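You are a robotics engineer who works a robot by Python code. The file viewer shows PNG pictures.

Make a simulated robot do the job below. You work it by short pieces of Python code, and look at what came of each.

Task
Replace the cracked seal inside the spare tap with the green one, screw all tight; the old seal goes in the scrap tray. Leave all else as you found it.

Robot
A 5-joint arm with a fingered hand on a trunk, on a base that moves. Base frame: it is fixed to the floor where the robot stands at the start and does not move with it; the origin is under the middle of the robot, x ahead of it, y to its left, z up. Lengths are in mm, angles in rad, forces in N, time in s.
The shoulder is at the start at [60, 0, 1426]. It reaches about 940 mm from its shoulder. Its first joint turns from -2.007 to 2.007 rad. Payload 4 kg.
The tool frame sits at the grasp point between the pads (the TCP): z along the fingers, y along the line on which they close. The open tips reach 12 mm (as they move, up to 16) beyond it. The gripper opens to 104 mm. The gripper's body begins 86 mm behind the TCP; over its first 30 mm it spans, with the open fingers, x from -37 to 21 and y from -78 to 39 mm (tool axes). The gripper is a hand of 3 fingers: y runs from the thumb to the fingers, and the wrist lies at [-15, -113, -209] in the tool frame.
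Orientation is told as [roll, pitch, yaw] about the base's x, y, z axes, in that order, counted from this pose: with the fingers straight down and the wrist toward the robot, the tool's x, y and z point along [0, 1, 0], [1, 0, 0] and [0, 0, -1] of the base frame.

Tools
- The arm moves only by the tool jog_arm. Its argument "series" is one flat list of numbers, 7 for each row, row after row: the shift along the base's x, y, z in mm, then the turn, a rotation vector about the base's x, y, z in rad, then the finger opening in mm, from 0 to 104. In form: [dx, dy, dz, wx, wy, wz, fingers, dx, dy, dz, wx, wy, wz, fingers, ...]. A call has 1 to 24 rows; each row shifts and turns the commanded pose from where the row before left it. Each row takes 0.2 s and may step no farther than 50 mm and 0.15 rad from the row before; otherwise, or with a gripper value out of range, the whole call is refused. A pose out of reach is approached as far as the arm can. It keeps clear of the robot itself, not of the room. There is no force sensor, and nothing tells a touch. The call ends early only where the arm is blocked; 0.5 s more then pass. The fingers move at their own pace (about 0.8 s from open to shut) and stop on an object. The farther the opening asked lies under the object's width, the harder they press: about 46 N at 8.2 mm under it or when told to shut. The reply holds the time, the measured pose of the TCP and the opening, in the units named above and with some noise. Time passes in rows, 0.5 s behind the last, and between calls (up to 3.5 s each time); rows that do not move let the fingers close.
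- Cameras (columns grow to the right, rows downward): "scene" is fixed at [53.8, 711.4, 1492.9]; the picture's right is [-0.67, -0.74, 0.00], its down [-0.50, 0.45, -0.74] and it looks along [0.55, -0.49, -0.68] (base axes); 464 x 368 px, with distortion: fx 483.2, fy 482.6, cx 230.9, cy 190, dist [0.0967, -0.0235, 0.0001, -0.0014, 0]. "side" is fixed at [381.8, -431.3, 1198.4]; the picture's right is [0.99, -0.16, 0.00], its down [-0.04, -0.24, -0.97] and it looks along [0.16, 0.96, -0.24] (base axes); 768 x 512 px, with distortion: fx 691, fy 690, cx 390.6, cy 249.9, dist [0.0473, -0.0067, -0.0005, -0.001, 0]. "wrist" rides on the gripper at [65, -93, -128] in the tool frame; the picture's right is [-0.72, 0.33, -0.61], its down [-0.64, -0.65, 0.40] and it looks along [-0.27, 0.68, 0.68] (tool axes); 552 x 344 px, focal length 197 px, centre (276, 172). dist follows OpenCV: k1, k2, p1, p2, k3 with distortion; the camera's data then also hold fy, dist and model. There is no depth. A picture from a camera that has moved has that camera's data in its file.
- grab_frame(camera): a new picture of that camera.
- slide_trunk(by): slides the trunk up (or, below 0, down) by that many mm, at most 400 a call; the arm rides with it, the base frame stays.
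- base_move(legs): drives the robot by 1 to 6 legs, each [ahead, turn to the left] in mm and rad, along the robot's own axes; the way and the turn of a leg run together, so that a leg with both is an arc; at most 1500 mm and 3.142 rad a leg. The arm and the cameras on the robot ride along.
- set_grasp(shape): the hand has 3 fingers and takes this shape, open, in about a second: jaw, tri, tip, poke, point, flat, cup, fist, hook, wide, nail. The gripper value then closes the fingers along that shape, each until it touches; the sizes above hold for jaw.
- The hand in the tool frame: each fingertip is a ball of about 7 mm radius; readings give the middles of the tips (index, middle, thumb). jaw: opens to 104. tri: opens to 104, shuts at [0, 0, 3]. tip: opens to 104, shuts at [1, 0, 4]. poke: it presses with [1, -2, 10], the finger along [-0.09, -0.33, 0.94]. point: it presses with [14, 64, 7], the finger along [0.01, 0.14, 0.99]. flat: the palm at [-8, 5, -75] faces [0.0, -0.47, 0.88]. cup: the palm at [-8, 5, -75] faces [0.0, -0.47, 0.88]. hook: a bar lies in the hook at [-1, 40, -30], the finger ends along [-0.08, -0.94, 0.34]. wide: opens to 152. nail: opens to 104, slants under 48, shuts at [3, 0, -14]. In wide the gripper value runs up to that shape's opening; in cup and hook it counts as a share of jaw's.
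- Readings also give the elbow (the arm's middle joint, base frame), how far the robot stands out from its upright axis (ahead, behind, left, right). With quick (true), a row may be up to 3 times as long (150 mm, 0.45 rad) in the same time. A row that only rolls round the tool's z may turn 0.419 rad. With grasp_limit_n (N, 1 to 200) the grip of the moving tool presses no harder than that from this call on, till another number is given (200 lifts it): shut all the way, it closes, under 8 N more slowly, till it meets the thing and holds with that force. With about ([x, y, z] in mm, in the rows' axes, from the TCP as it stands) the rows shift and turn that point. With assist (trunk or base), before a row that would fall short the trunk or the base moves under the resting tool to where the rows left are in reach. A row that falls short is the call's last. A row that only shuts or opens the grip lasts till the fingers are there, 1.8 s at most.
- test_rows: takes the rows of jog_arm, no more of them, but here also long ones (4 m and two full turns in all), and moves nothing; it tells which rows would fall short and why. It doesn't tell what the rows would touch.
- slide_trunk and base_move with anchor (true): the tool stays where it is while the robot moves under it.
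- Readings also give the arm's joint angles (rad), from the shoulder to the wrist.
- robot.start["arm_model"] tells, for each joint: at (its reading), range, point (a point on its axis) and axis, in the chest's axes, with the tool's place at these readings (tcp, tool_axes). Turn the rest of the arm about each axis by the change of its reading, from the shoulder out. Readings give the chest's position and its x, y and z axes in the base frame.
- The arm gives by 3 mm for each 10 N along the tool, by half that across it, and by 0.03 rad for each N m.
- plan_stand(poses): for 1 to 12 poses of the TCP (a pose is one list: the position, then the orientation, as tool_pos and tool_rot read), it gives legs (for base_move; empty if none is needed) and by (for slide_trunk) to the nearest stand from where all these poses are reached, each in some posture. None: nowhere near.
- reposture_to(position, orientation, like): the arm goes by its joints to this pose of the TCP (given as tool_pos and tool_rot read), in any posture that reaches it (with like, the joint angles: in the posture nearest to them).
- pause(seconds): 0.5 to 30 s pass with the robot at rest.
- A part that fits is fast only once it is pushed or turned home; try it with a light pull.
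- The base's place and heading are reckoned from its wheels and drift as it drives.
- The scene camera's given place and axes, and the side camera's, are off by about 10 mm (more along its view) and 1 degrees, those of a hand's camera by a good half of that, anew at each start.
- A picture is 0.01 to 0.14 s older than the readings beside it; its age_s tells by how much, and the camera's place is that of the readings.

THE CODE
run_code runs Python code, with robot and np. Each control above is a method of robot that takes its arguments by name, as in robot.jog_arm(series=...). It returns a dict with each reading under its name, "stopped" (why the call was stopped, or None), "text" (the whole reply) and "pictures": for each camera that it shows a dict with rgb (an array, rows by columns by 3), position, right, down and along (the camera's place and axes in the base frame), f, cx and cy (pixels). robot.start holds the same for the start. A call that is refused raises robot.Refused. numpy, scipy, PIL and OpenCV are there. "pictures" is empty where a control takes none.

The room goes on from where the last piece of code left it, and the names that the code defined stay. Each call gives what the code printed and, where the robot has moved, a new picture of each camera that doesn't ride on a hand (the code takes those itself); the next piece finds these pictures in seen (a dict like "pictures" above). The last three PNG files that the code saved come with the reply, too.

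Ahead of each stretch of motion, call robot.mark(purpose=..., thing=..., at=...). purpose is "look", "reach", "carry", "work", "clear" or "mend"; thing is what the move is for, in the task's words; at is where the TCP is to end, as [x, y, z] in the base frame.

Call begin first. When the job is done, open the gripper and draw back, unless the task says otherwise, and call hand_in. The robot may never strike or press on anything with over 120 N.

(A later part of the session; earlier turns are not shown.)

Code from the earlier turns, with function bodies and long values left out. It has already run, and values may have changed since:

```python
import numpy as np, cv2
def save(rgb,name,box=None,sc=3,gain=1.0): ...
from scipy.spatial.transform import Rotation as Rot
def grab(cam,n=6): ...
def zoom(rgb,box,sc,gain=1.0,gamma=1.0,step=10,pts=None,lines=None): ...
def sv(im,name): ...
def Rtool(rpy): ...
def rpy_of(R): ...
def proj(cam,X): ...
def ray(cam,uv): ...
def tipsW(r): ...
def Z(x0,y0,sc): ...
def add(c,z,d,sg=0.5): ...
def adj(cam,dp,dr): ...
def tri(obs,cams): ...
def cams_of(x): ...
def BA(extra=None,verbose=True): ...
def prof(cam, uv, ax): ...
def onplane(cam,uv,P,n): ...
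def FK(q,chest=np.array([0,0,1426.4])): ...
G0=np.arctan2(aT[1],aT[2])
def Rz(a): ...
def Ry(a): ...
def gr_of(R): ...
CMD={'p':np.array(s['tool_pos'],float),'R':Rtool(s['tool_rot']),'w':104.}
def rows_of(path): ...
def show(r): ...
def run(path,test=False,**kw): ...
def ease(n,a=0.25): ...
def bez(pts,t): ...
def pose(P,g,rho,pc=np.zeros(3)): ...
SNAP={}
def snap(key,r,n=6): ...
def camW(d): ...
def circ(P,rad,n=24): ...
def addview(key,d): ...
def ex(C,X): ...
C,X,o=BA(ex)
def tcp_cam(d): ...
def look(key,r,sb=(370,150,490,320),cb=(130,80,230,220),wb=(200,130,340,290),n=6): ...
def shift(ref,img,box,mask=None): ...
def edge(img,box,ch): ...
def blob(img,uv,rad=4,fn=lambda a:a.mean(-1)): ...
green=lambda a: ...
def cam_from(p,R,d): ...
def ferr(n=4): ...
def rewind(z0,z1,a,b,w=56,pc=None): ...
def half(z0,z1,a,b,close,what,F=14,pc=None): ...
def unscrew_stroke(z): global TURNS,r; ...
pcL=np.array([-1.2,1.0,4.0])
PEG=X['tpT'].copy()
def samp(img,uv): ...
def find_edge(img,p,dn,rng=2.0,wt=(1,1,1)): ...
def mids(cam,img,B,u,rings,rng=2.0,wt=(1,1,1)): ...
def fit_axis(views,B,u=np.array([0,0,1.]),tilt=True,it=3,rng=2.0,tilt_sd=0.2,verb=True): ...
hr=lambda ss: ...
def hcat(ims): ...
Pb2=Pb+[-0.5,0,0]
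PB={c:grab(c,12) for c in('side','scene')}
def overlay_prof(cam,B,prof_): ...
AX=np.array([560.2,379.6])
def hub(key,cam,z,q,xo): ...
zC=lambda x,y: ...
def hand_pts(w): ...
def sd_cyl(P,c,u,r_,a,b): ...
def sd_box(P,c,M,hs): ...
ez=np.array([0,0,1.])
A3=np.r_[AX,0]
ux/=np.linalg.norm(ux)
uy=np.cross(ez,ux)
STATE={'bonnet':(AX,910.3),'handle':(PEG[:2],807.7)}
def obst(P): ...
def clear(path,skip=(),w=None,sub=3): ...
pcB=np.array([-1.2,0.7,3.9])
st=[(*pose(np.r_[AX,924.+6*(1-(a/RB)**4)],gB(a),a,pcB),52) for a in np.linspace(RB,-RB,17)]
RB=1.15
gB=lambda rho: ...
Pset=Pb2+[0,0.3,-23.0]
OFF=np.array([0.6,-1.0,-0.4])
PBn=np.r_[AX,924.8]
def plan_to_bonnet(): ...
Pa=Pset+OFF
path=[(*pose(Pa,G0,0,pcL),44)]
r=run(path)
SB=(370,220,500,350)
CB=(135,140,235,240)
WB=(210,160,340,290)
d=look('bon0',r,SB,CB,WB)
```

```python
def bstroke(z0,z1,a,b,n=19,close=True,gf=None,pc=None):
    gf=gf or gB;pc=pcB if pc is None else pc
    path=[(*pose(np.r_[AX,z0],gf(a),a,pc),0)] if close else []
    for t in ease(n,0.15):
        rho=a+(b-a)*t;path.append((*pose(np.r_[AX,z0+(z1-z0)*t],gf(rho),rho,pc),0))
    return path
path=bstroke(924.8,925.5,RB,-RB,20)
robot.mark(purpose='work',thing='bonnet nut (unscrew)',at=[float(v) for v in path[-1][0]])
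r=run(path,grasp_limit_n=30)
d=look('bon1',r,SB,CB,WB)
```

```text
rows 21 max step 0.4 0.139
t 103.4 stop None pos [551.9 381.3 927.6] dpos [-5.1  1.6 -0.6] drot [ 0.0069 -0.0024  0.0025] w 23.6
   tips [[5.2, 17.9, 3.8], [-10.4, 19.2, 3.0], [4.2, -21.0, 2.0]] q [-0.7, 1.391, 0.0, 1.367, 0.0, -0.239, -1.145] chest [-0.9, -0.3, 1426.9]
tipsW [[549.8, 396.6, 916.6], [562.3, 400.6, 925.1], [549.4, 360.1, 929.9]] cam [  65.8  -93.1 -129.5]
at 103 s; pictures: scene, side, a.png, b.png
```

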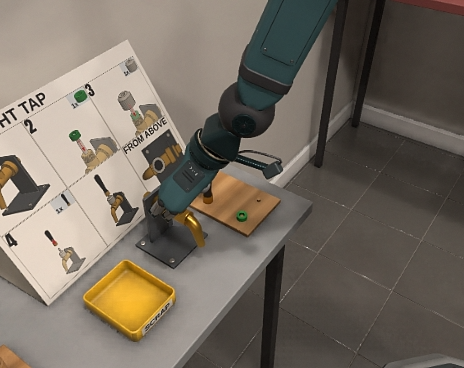

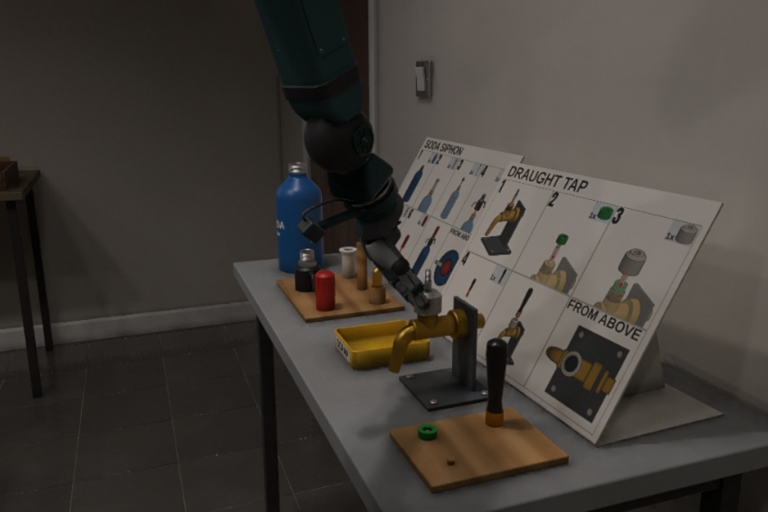

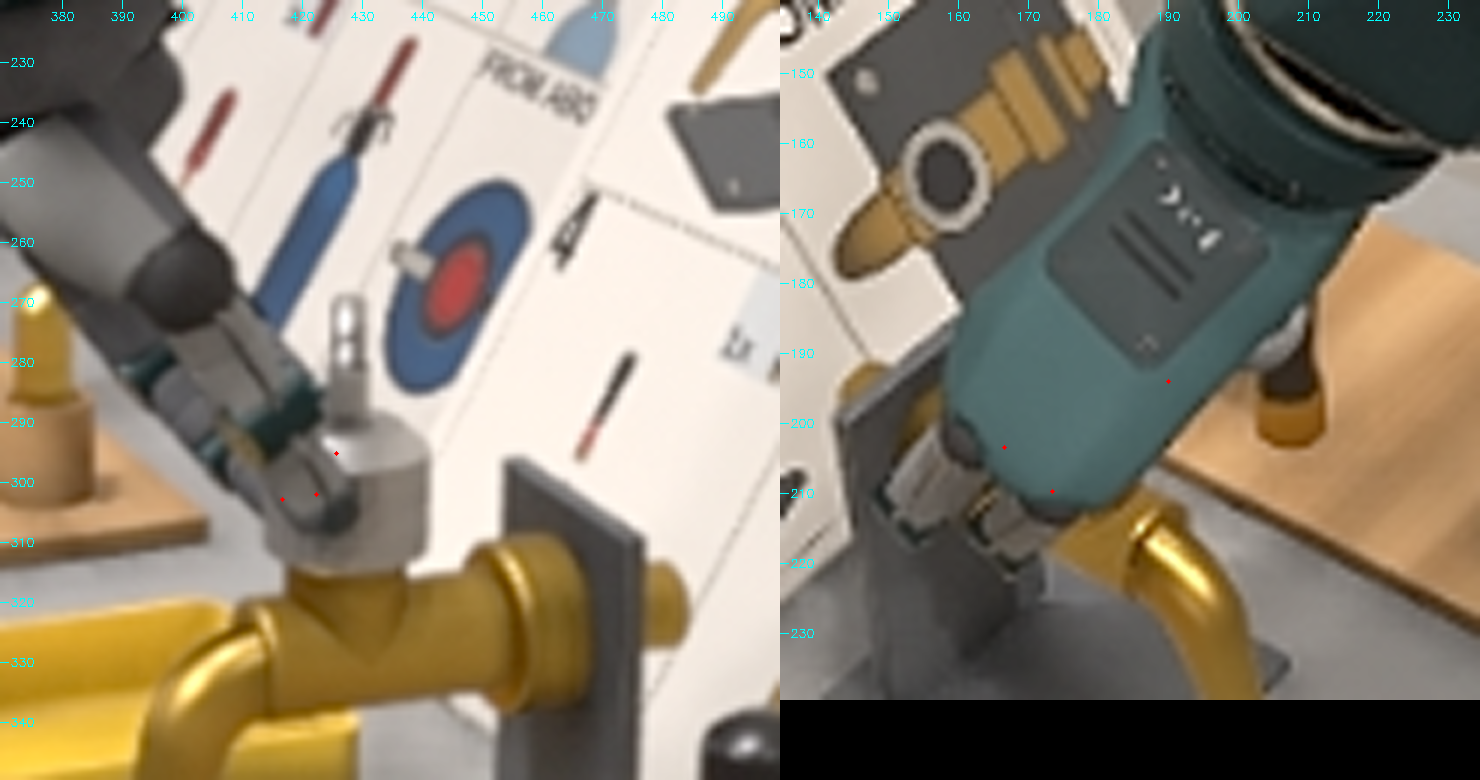

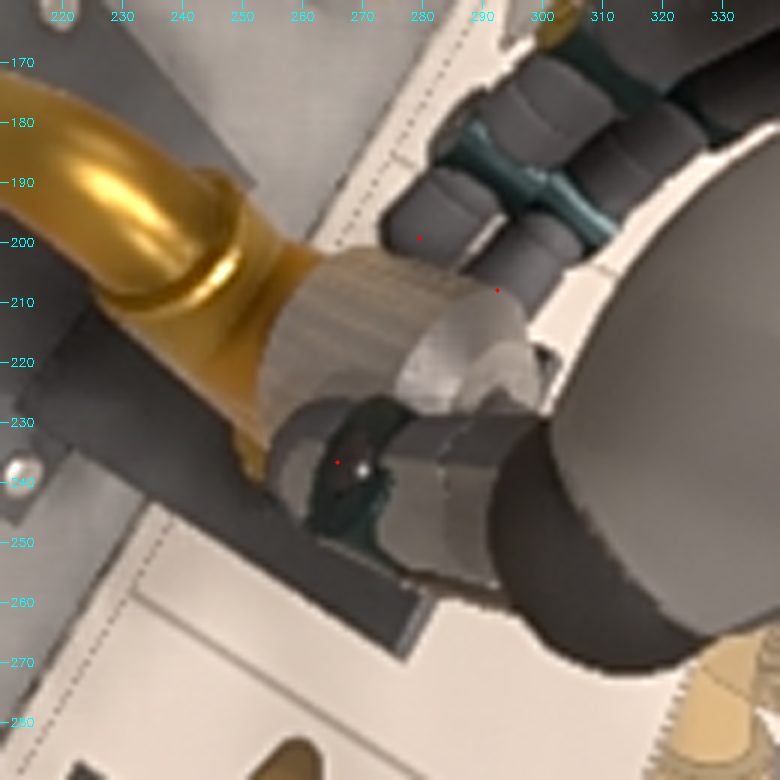

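```python
def bon_h(im):
    e=[edge(im,(u,308-int(BOFF),u+2,319),(-0.5,0,1)) for u in(426,428,430,432)]
    return np.round(e,2)
BOFF=0
def bedge(im,v0=315.4,us=(421,423,425,427,429,431,433)):
    out=[]
    for u in us:
        t=np.arange(v0-12,v0+3,0.1);S=samp(im[280:330,410:445],np.c_[0*t+u-410,t-280]);ratio=S[:,2]/(S[:,0]+1e-3)
        k=np.where(ratio>0.58)[0];out.append(t[k[-1]] if len(k) else np.nan)
    return np.array(out)
B0=bedge(PB['side']['rgb'])
for k in('bon0','bon1'): print(k,np.round(bedge(SNAP[k]['side']['rgb'])-B0,2))
sv(hcat([zoom(im,(405,280,450,325),14,1.8,0.7) for im in(PB['side']['rgb'],SNAP['bon1']['side']['rgb'])]),'a.png')
```

```text
bon0 [ 0.  -0.1  0.   0.   0.   0.   0. ]
bon1 [-0.4 -0.3 -0.8 -0.7 -0.6 -0.4 -0.2]
at 103 s; pictures: a.png
```

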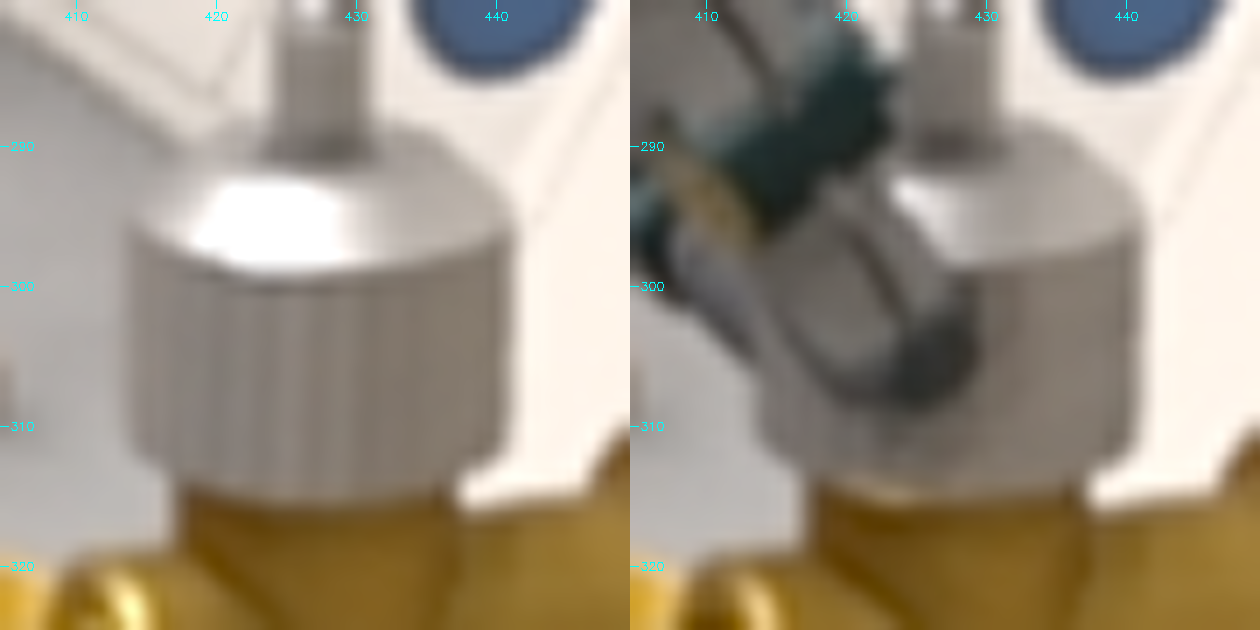

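```python
def resync(r,g=0.5):
    dp=np.array(r['tool_pos'])-CMD['p'];CMD['p']=CMD['p']+g*dp
def brewind(z0,z1,a,b,w=52,n=9,gf=None,pc=None,thing='bonnet nut (new hold, wrist at its end)',arc=5):
    gf=gf or gB;pc=pcB if pc is None else pc
    path=[(*pose(np.r_[AX,z0],gf(a),a,pc),w)]
    for t in ease(n,0.25):
        rho=a+(b-a)*t;path.append((*pose(np.r_[AX,z0+(z1-z0)*t+arc*(1-(2*t-1)**4)],gf(rho),rho,pc),w if t<0.97 else w-4))
    robot.mark(purpose='reach',thing=thing,at=[float(v) for v in path[-1][0]])
    r=run(path,quick=True);assert r['stopped'] is None;resync(r);return r
def bon_rise(n=4):
    im=grab('side',n)['rgb'];return np.round(bedge(im)-B0,2)
r=brewind(925.5,925.5,-RB,RB)
print(bon_rise())
path=bstroke(925.5,927,RB,-RB,20)
robot.mark(purpose='work',thing='bonnet nut (unscrew)',at=[float(v) for v in path[-1][0]])
r=run(path,grasp_limit_n=12)
d=look('bon2',r,SB,CB,WB);print(bon_rise())
```

```text
rows 10 max step 2.7 0.334
t 106.7 stop None pos [560.1 378.6 928.8] dpos [-0.3  0.3 -0.6] drot [-0.0008 -0.0007  0.0005] w 46.6
   tips [[6.0, 30.7, 3.1], [-11.0, 31.1, 4.2], [0.4, -29.8, 3.3]] q [-0.586, 1.407, 0.0, 1.41, 0.0, -0.297, 1.15] chest [-0.0, -0.2, 1427.3]
[-0.3 -0.2 -0.4 -0.5 -0.5 -0.4 -0.2]
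rows 21 max step 0.4 0.139
t 112.2 stop None pos [554.5 381.3 930.2] dpos [-2.5  1.6  0.5] drot [ 0.0069 -0.0014 -0.0018] w 29.3
   tips [[4.5, 19.7, 3.9], [-10.7, 20.6, 4.2], [1.6, -23.6, 3.7]] q [-0.698, 1.386, 0.0, 1.37, 0.0, -0.237, -1.143] chest [-0.0, -0.6, 1426.2]
tipsW [[553.1, 398.5, 918.9], [565.9, 401.6, 926.5], [555.0, 357.6, 933.3]] cam [  65.9  -93.6 -127.9]
[-0.6 -0.7 -1.  -0.9 -0.9 -0.7 -0.4]
at 112 s; pictures: scene, side, a.png, b.png
```

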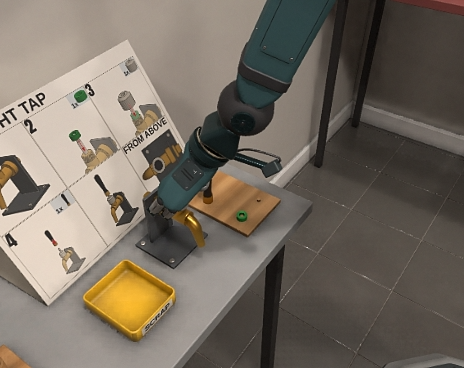

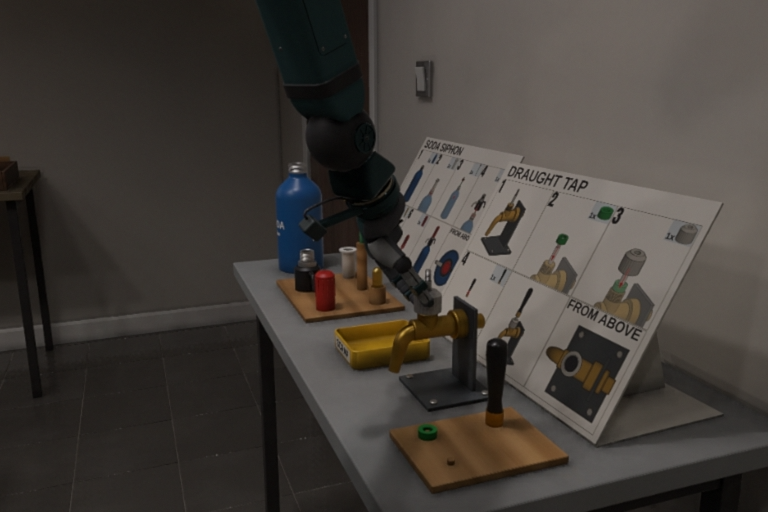

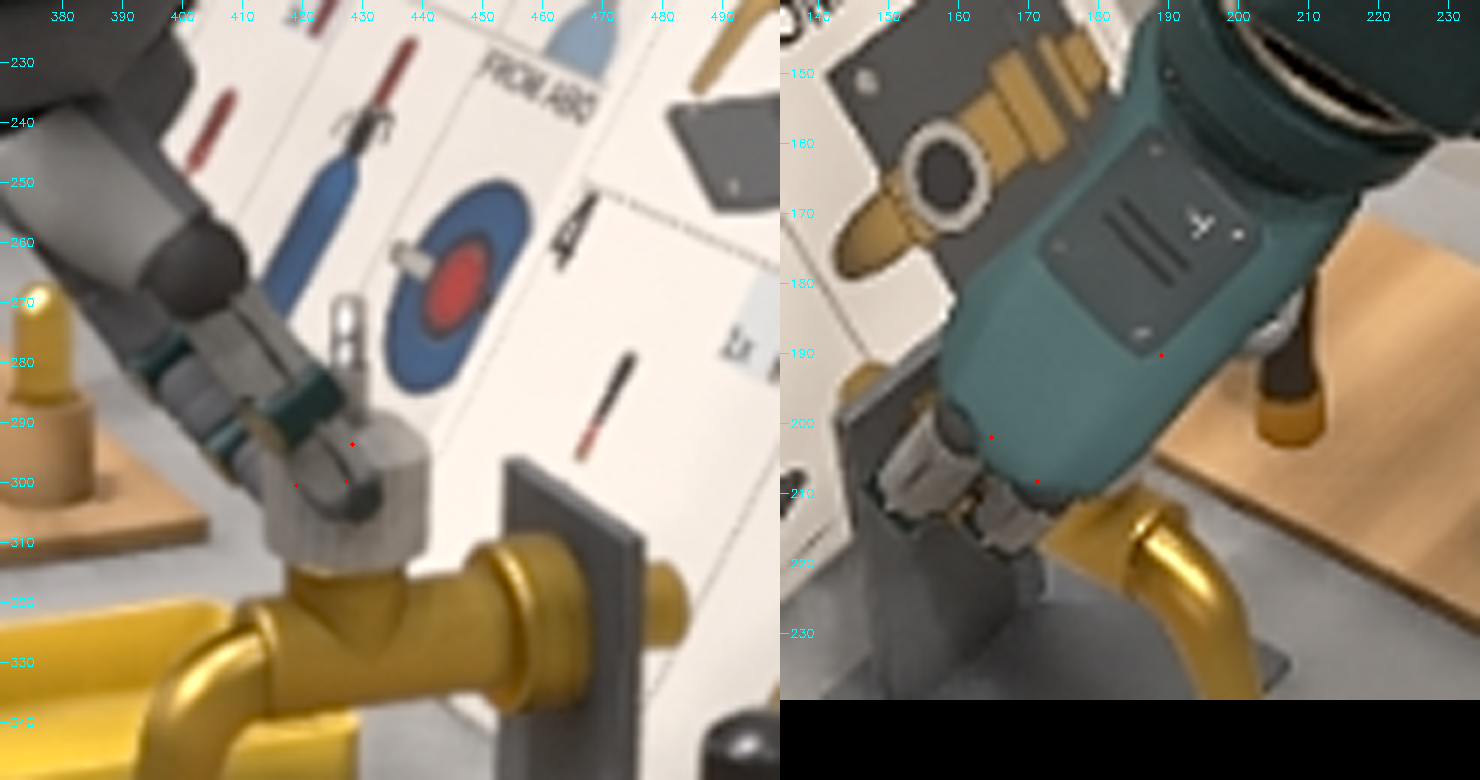

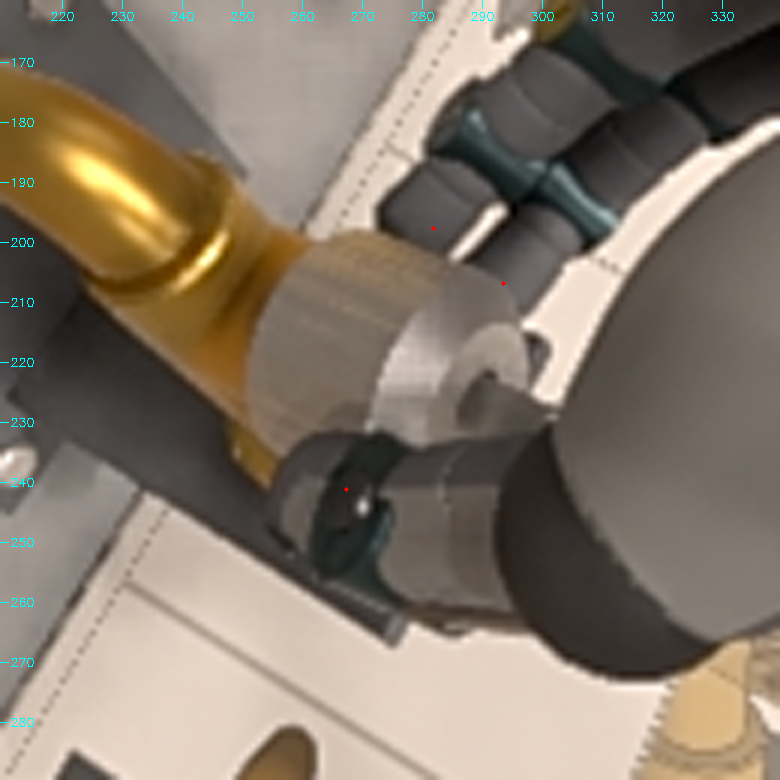

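```python
NB=2;RISE=0.95
def bstroke(z0,z1,a,b,n=19,close=True,gf=None,dx=0.0):
    gf=gf or gB
    path=[(*pose(np.r_[AX,z0],gf(a),a,pcB),0)] if close else []
    for t in ease(n,0.15):
        rho=a+(b-a)*t;path.append((*pose(np.r_[AX,z0+(z1-z0)*t],gf(rho),rho,pcB+[dx*t,0,0]),0))
    return path
def unscrew_b(k):
    global NB,RISE,r
    for i in range(k):
        z=924.6+RISE
        r=brewind(CMDz(),z,-RB,RB)
        a=-1.28*np.nanmean(bon_rise())
        path=bstroke(z,z+2.2,RB,-RB,19,dx=-1.0)
        robot.mark(purpose='work',thing='bonnet nut (unscrew)',at=[float(v) for v in path[-1][0]])
        r=run(path,grasp_limit_n=12);assert r['stopped'] is None
        NB+=1;e=bon_rise();new=-1.28*np.nanmean(e)
        print('STROKE',NB,'before',round(a,2),'after',round(new,2),e)
        step=new-RISE;RISE=new
        if not(0.15<step<0.95): print('OFF LINE');return False
    return True
CMDz=lambda:(CMD['p']+CMD['R']@pcB)[2]
ok=unscrew_b(4)
d=look('bon3',r,SB,CB,WB)
```

```text
rows 10 max step 2.6 0.334
t 115.5 stop None pos [558.8 378.9 930.2] dpos [-1.6  0.6  0.7] drot [-0.0045  0.0035  0.0011] w 46.3
   tips [[6.8, 29.9, 3.8], [-11.4, 31.0, 4.6], [-0.2, -29.4, 3.1]] q [-0.586, 1.401, 0.0, 1.41, 0.0, -0.284, 1.148] chest [-0.3, 0.2, 1425.6]
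rows 20 max step 0.9 0.146
t 120.4 stop None pos [554.3 379.8 930.1] dpos [-1.9  0.2  0.2] drot [ 0.0059 -0.0043  0.0005] w 30.8
   tips [[6.6, 19.7, 2.9], [-10.8, 20.8, 2.7], [2.3, -23.4, 3.5]] q [-0.698, 1.388, 0.0, 1.37, 0.0, -0.243, -1.148] chest [-0.8, -0.0, 1425.6]
STROKE 3 before 0.77 after 1.35 [-0.8 -1.3 -1.4 -1.1 -1.  -1.  -0.8]
rows 10 max step 2.6 0.334
t 122.9 stop None pos [560.9 378.1 930.1] dpos [ 0.5 -0.2  0.2] drot [-0.0039  0.0023 -0.0023] w 48.2
   tips [[6.0, 30.2, 4.6], [-10.5, 31.3, 3.5], [-0.4, -29.7, 3.0]] q [-0.585, 1.401, 0.0, 1.408, 0.0, -0.281, 1.147] chest [-0.3, 0.3, 1425.6]
rows 20 max step 0.5 0.146
t 127.8 stop None pos [553.8 380.7 930.6] dpos [-2.4  1.1  0.3] drot [ 0.0039 -0.0043  0.0005] w 29.9
   tips [[5.8, 20.3, 3.7], [-11.4, 20.4, 2.6], [1.2, -25.0, 2.7]] q [-0.696, 1.386, 0.0, 1.372, 0.0, -0.241, -1.147] chest [0.4, 0.7, 1425.8]
STROKE 4 before 1.23 after 1.97 [-1.1 -1.6 -1.9 -1.8 -1.8 -1.5 -1.1]
rows 10 max step 2.6 0.334
t 130.3 stop None pos [560.9 378.4 932.1] dpos [0.5 0.1 1.6] drot [-0.0046  0.0066 -0.0006] w 46.7
   tips [[6.6, 29.4, 4.0], [-10.8, 30.2, 3.7], [-0.5, -30.6, 2.7]] q [-0.585, 1.398, 0.0, 1.412, 0.0, -0.281, 1.148] chest [-1.4, 0.5, 1426.4]
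rows 20 max step 0.8 0.146
t 135.1 stop None pos [554.6 379.2 931.5] dpos [-1.6 -0.4  0.6] drot [ 0.0029 -0.0033 -0.0008] w 30.0
   tips [[5.5, 21.3, 5.0], [-11.1, 20.1, 4.0], [1.5, -23.8, 2.7]] q [-0.698, 1.384, 0.0, 1.372, 0.0, -0.239, -1.147] chest [-1.7, 0.5, 1426.4]
STROKE 5 before 1.72 after 2.21 [-1.8 -1.9 -2.  -2.  -1.7 -1.5 -1.2]
rows 10 max step 2.6 0.334
t 137.6 stop None pos [558.7 376.6 930.3] dpos [-1.7 -1.7 -0.5] drot [-0.0058  0.0059  0.0007] w 47.2
   tips [[5.9, 29.6, 4.2], [-11.4, 31.0, 3.6], [0.5, -29.3, 3.2]] q [-0.585, 1.398, 0.0, 1.417, 0.0, -0.286, 1.147] chest [-1.4, 0.5, 1426.4]
rows 20 max step 1.2 0.146
t 142.1 stop None pos [553.2 381.3 931.2] dpos [-3.   1.7  0.1] drot [ 0.0059 -0.0062  0.0021] w 30.4
   tips [[4.7, 21.0, 4.1], [-11.2, 21.2, 3.2], [1.7, -22.7, 3.0]] q [-0.698, 1.382, 0.0, 1.375, 0.0, -0.243, -1.15] chest [-0.3, -0.4, 1426.7]
STROKE 6 before 2.03 after 2.74 [-2.4 -2.3 -2.4 -2.2 -2.2 -1.9 -1.6]
tipsW [[551.7, 399.6, 919.3], [564.4, 402.6, 928.4], [553.3, 358.6, 934.6]] cam [  63.6  -94.3 -127.5]
at 142 s; pictures: scene, side, a.png, b.png
```

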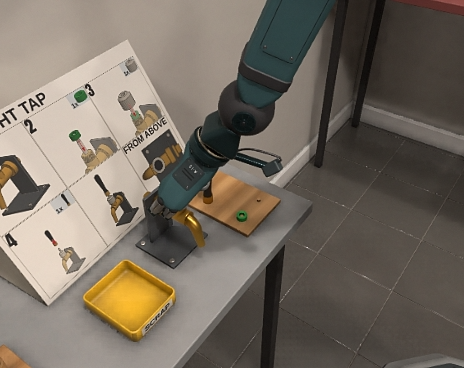

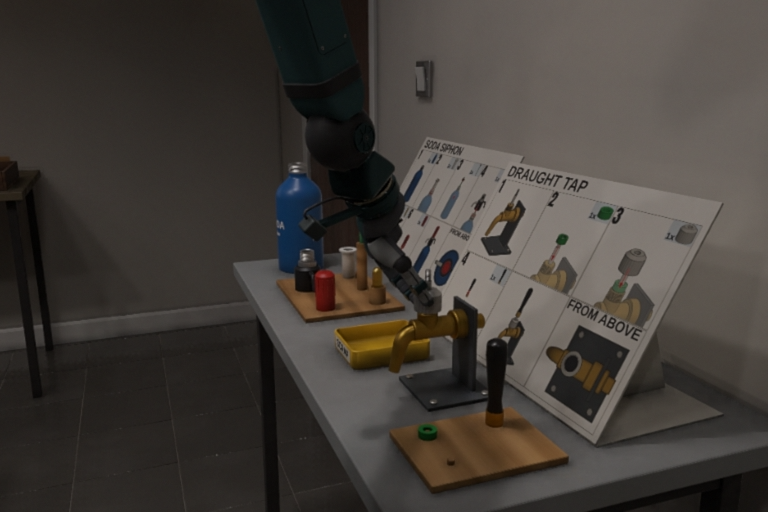

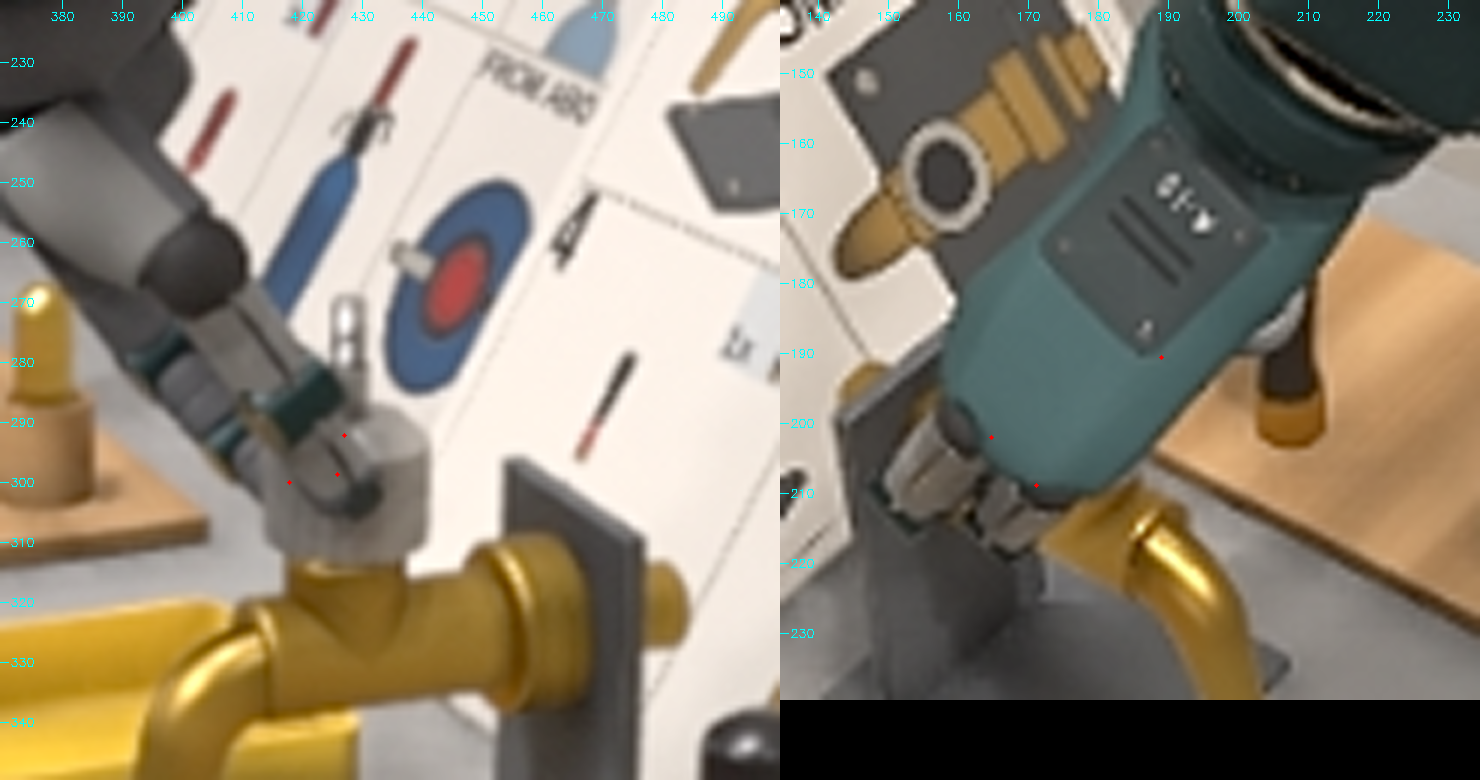

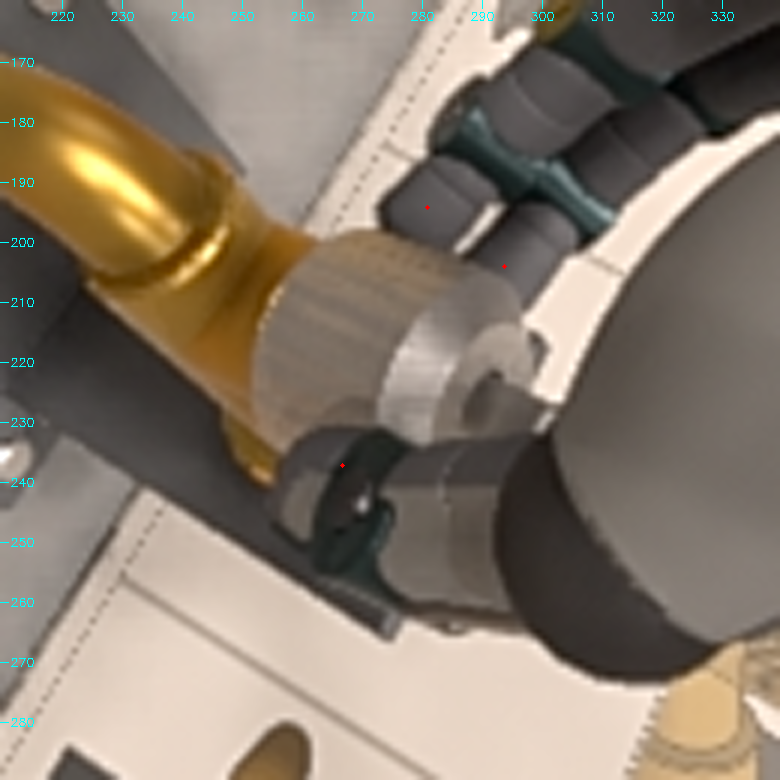

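```python
def unscrew_b(k,up=3.2):
    global NB,RISE,r
    for i in range(k):
        z=924.4+RISE
        r=brewind(CMDz()-1,z,-RB,RB)
        a=-1.28*np.nanmean(bon_rise())
        path=bstroke(z,z+up,RB,-RB,19,dx=-1.2)
        robot.mark(purpose='work',thing='bonnet nut (unscrew)',at=[float(v) for v in path[-1][0]])
        r=run(path,grasp_limit_n=12);assert r['stopped'] is None
        NB+=1;e=bon_rise();new=-1.28*np.nanmean(e)
        print('STROKE',NB,'before',round(a,2),'after',round(new,2),e)
        step=new-RISE;RISE=new
        if not(0.15<step<0.85): print('OFF LINE');return False
    return True
ok=unscrew_b(4)
d=look('bon4',r,SB,CB,WB)
```

```text
rows 10 max step 2.7 0.334
t 144.6 stop None pos [560.3 377.  931.5] dpos [-0.1 -1.3  0.4] drot [-0.0035  0.0001  0.0004] w 46.3
   tips [[5.6, 29.9, 3.8], [-11.0, 29.7, 4.0], [0.0, -29.4, 2.4]] q [-0.585, 1.398, 0.0, 1.415, 0.0, -0.291, 1.148] chest [-0.2, 0.7, 1426.6]
rows 20 max step 0.7 0.146
t 149.5 stop None pos [554.  382.6 931.2] dpos [-2.   3.1 -1.2] drot [ 0.0039 -0.0052  0.0036] w 30.1
   tips [[6.0, 18.5, 2.9], [-10.1, 20.5, 3.4], [1.5, -23.6, 2.9]] q [-0.7, 1.382, 0.0, 1.372, 0.0, -0.237, -1.15] chest [-0.7, 0.6, 1426.6]
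STROKE 7 before 2.41 after 3.09 [-2.9 -2.6 -2.7 -2.4 -2.3 -2.1 -1.9]
rows 10 max step 2.6 0.334
t 152.0 stop None pos [560.3 378.3 930.6] dpos [-0.1 -0.  -0.8] drot [-0.0075  0.0033  0.002 ] w 46.9
   tips [[6.4, 29.7, 3.8], [-11.2, 30.4, 4.1], [0.2, -30.1, 3.2]] q [-0.586, 1.403, 0.0, 1.405, 0.0, -0.279, 1.145] chest [0.0, 0.8, 1426.6]
rows 20 max step 0.5 0.146
t 156.8 stop None pos [553.5 380.9 933.1] dpos [-2.5  1.4  0.4] drot [ 0.0039 -0.0033  0.002 ] w 31.7
   tips [[6.3, 19.2, 3.0], [-10.0, 21.1, 2.8], [1.5, -24.0, 2.3]] q [-0.698, 1.381, 0.0, 1.374, 0.0, -0.237, -1.148] chest [-2.0, 0.2, 1426.7]
STROKE 8 before 2.91 after 3.35 [-3.  -2.9 -3.  -2.6 -2.5 -2.3 -2. ]
rows 10 max step 2.6 0.334
t 159.3 stop None pos [561.1 379.1 931.9] dpos [0.7 0.8 0.2] drot [-0.0048  0.0025  0.0021] w 47.4
   tips [[5.9, 30.1, 3.7], [-11.2, 31.2, 4.1], [0.1, -30.3, 2.7]] q [-0.586, 1.398, 0.0, 1.412, 0.0, -0.284, 1.147] chest [0.4, -0.0, 1426.1]
rows 20 max step 0.5 0.146
t 164.4 stop None pos [553.5 380.6 934.5] dpos [-2.5  1.1  1.5] drot [ 0.0039 -0.0062  0.0039] w 29.0
   tips [[4.5, 21.4, 4.4], [-11.1, 21.4, 3.8], [2.4, -23.3, 3.6]] q [-0.698, 1.379, 0.0, 1.379, 0.0, -0.246, -1.152] chest [-0.5, 0.6, 1425.8]
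STROKE 9 before 3.18 after 3.68 [-3.1 -3.4 -3.3 -2.8 -2.8 -2.5 -2.2]
rows 10 max step 2.6 0.334
t 166.9 stop None pos [560.4 378.  931.7] dpos [ 0.  -0.3 -0.3] drot [-0.0051  0.0016  0.    ] w 47.2
   tips [[5.9, 31.2, 4.0], [-10.5, 30.2, 4.5], [0.0, -30.4, 2.6]] q [-0.586, 1.398, 0.0, 1.414, 0.0, -0.286, 1.147] chest [-0.5, -0.1, 1426.2]
rows 20 max step 0.5 0.146
t 171.8 stop None pos [553.8 380.9 933.3] dpos [-2.2  1.4 -0. ] drot [ 0.0059 -0.0052  0.0036] w 29.5
   tips [[4.4, 19.9, 3.6], [-10.8, 21.6, 2.7], [2.1, -23.6, 3.4]] q [-0.698, 1.377, 0.0, 1.381, 0.0, -0.244, -1.148] chest [-0.7, -0.3, 1426.1]
STROKE 10 before 3.58 after 4.11 [-3.6 -3.7 -3.7 -3.3 -3.1 -2.7 -2.4]
tipsW [[552.2, 398.3, 922.2], [564.3, 402.6, 930.6], [553.9, 357.2, 936.4]] cam [  65.9  -92.2 -128. ]
at 172 s; pictures: scene, side, a.png, b.png
```

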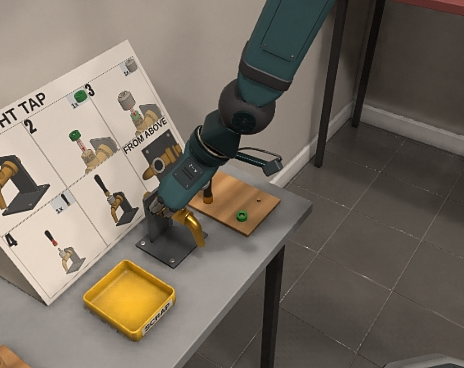

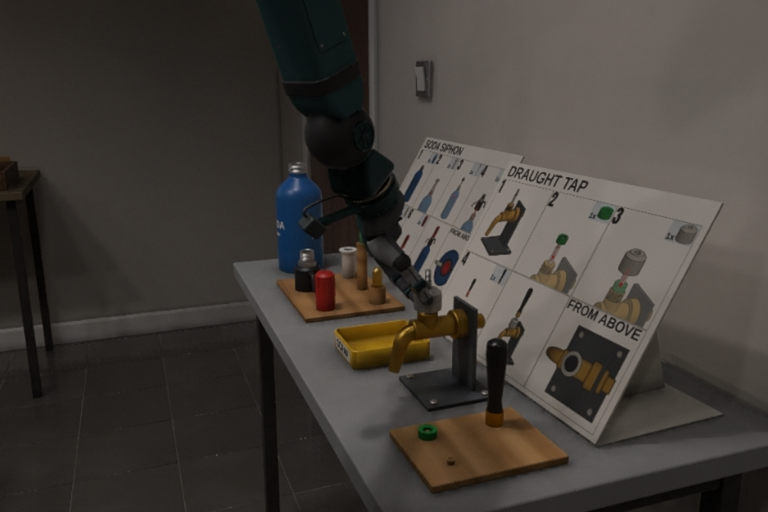

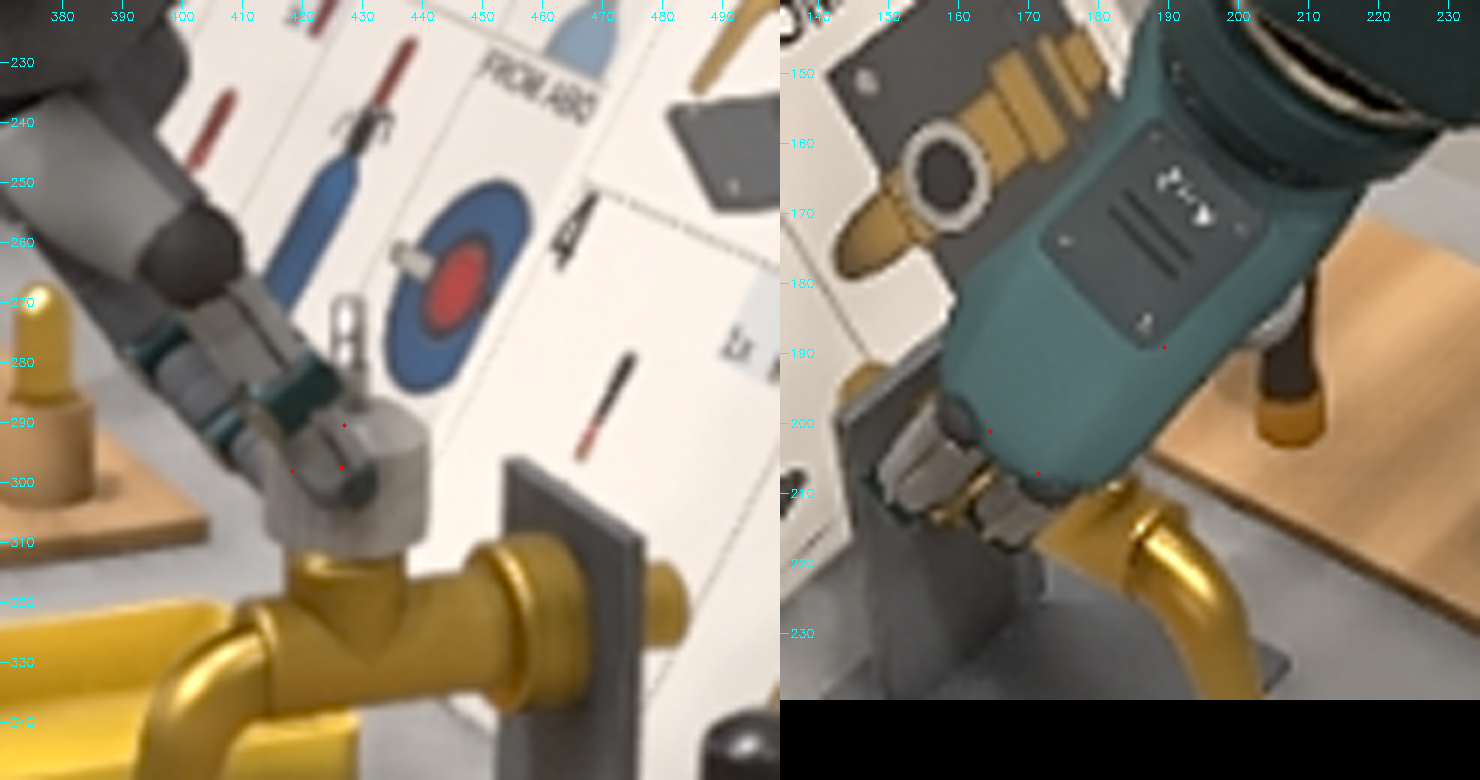

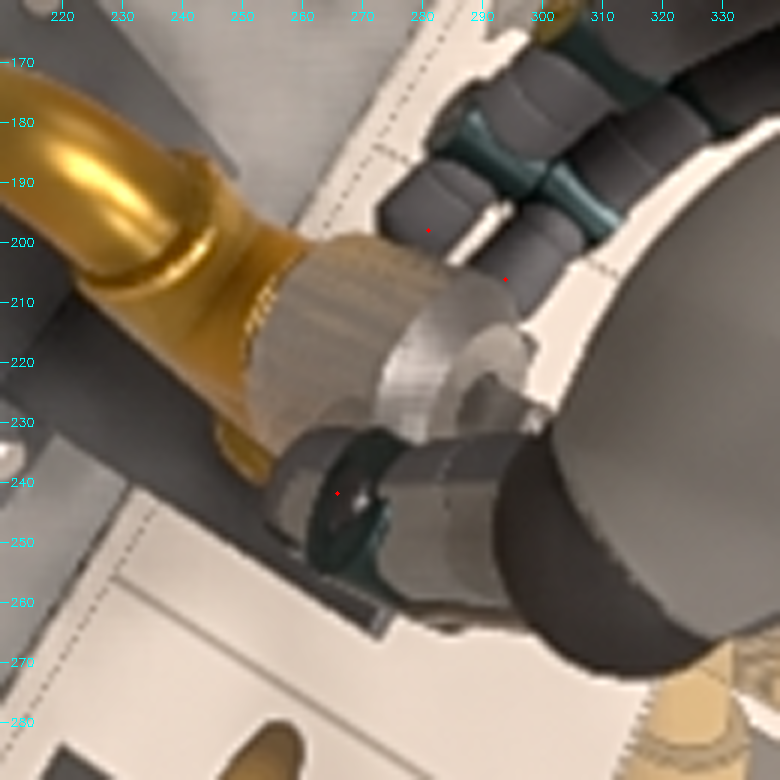

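```python
ok=unscrew_b(3,up=3.6)
d=look('bon5',r,SB,CB,WB)
```

```text
rows 10 max step 2.6 0.334
t 174.3 stop None pos [560.  377.  932.1] dpos [-0.4 -1.3 -0.4] drot [-0.0042  0.0013 -0.0003] w 46.2
   tips [[5.7, 31.7, 4.7], [-11.0, 29.9, 4.1], [0.0, -30.8, 3.2]] q [-0.585, 1.395, 0.0, 1.419, 0.0, -0.288, 1.147] chest [-0.6, 0.3, 1427.7]
rows 20 max step 0.7 0.146
t 179.1 stop None pos [553.5 380.3 934.9] dpos [-2.5  0.8  0.8] drot [ 0.0089 -0.0053 -0.0004] w 30.1
   tips [[5.6, 19.9, 2.0], [-10.5, 19.9, 4.2], [2.1, -22.5, 2.8]] q [-0.7, 1.374, 0.0, 1.384, 0.0, -0.248, -1.147] chest [-1.0, 0.0, 1427.7]
STROKE 11 before 3.84 after 4.46 [-3.9 -4.1 -4.  -3.5 -3.3 -2.8 -2.8]
rows 10 max step 2.6 0.334
t 181.6 stop None pos [560.5 378.8 933.7] dpos [0.1 0.5 0.9] drot [-0.0039  0.0023  0.0007] w 47.1
   tips [[5.8, 29.7, 4.0], [-11.0, 30.7, 3.9], [-0.1, -31.2, 3.6]] q [-0.586, 1.396, 0.0, 1.414, 0.0, -0.284, 1.148] chest [-0.5, 0.3, 1427.7]
rows 20 max step 0.5 0.146
t 186.5 stop None pos [553.7 381.9 934.5] dpos [-2.3  2.4  0. ] drot [ 0.0089 -0.011   0.0034] w 29.5
   tips [[5.8, 20.2, 3.8], [-11.6, 20.6, 2.7], [2.8, -22.8, 3.2]] q [-0.698, 1.375, 0.0, 1.384, 0.0, -0.25, -1.152] chest [-1.1, 0.0, 1426.1]
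STROKE 12 before 4.26 after 4.85 [-4.2 -4.2 -4.2 -3.8 -3.7 -3.3 -3.1]
rows 10 max step 2.6 0.334
t 189.1 stop None pos [560.8 378.6 932.1] dpos [ 0.4  0.3 -1.1] drot [-0.001  -0.0017 -0.0005] w 47.4
   tips [[6.0, 29.8, 4.2], [-11.0, 31.2, 4.0], [-0.8, -30.9, 2.5]] q [-0.585, 1.396, 0.0, 1.415, 0.0, -0.29, 1.147] chest [0.4, 0.4, 1425.1]
rows 20 max step 0.6 0.146
t 194.0 stop None pos [554.3 382.4 935.8] dpos [-1.7  2.9  0.9] drot [ 0.0029 -0.0081  0.0055] w 30.4
   tips [[6.1, 20.3, 4.1], [-11.5, 20.7, 3.8], [1.6, -23.4, 3.3]] q [-0.698, 1.372, 0.0, 1.382, 0.0, -0.243, -1.154] chest [-0.1, 0.3, 1425.1]
STROKE 13 before 4.7 after 7.94 [-6.1 -6.4 -6.5 -6.3 -6.1 -6.  -6. ]
OFF LINE
tipsW [[551.6, 399.8, 923.2], [566.0, 403.1, 932.8], [554.8, 359.0, 939.3]] cam [  64.   -94.1 -127.4]
at 194 s; pictures: scene, side, a.png, b.png
```

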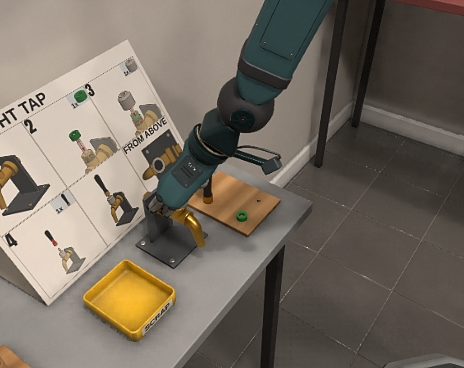

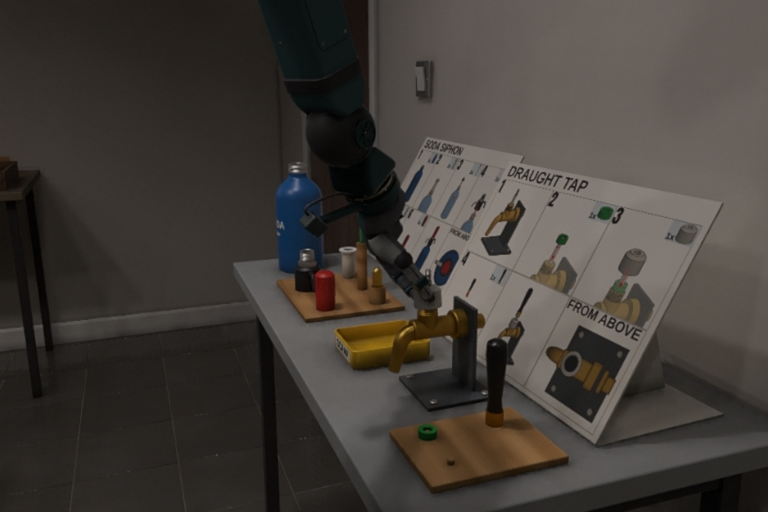

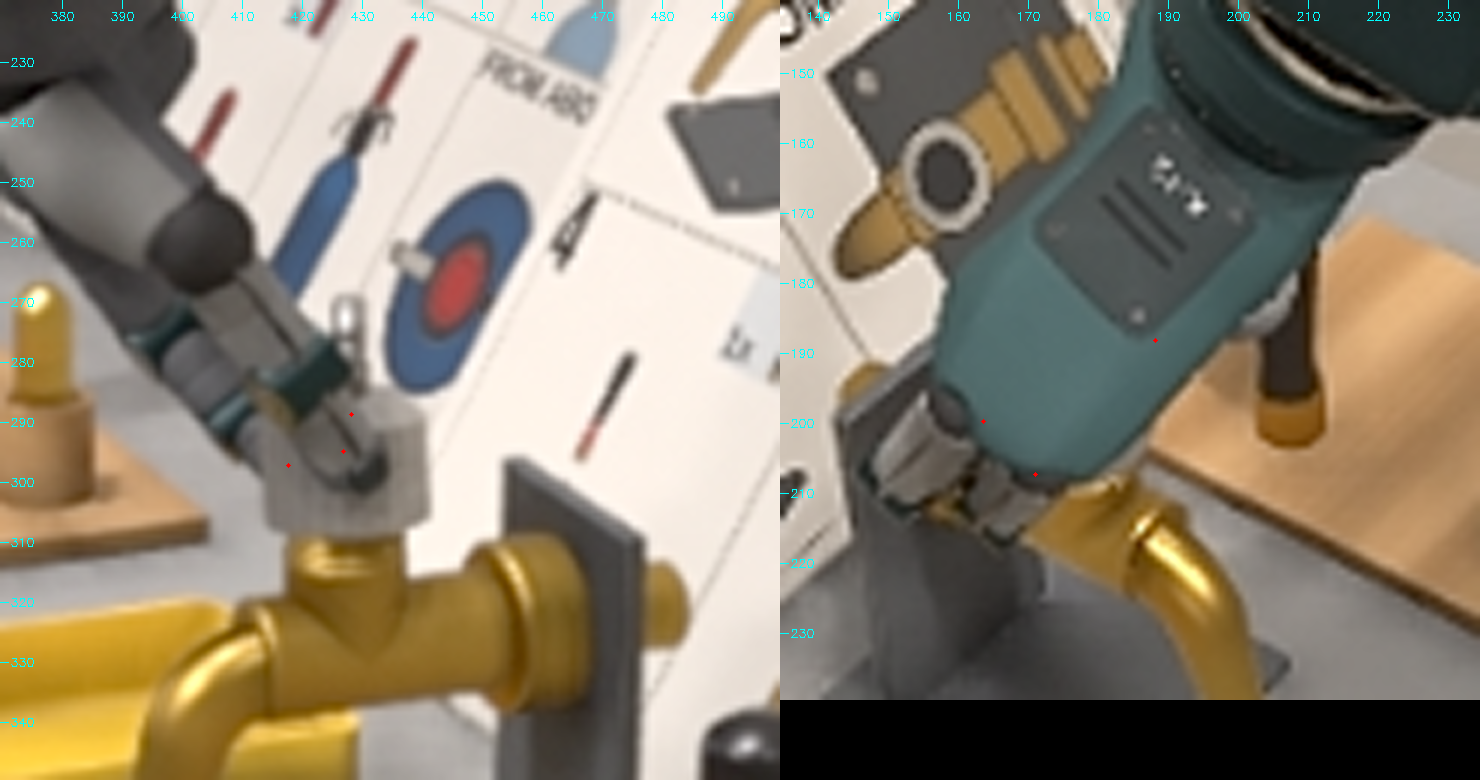

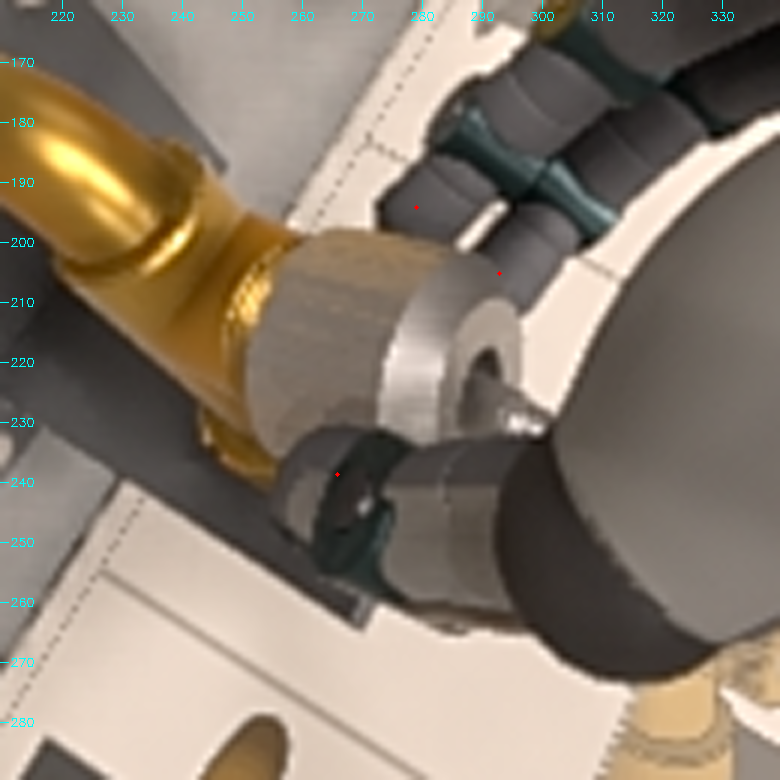

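```python
zc=CMDz();pcB2=np.array([-1.4,0.7,3.9])
path=[(*pose(np.r_[AX,zc-3.0],gB(-RB),-RB,pcB+[-1.2,0,0]),0),(*pose(np.r_[AX,zc-3.0],gB(-RB),-RB,pcB+[-1.2,0,0]),50)]
ZB=929.5
for t in ease(10,0.25):
    path.append((*pose(np.r_[AX,zc-3+(ZB-zc+3)*t],gB(-RB)+(G0-gB(-RB))*t,-RB*(1-t),pcB2),50-3*t))
robot.mark(purpose='reach',thing='bonnet nut (level hold for lifting)',at=[float(v) for v in path[-1][0]])
r=run(path);resync(r)
d=look('bon6',r,SB,CB,WB);print(-1.28*bon_rise())
```

```text
rows 12 max step 3.6 0.147
t 197.6 stop None pos [560.7 381.7 932.8] dpos [ 1.9  1.4 -0.6] drot [ 0.0007 -0.0094  0.0053] w 48.0
   tips [[5.4, 30.4, 3.7], [-11.2, 31.1, 4.5], [-0.3, -31.7, 3.8]] q [-0.627, 1.382, 0.0, 1.356, 0.0, -0.251, -0.009] chest [0.4, 0.5, 1425.1]
tipsW [[582.0, 404.0, 929.3], [592.4, 391.1, 928.6], [535.4, 362.7, 928.7]] cam [  62.8  -93.5 -128.3]
[6.784 5.504 4.992 4.608 4.352 4.096 3.968]
at 198 s; pictures: scene, side, a.png, b.png
```

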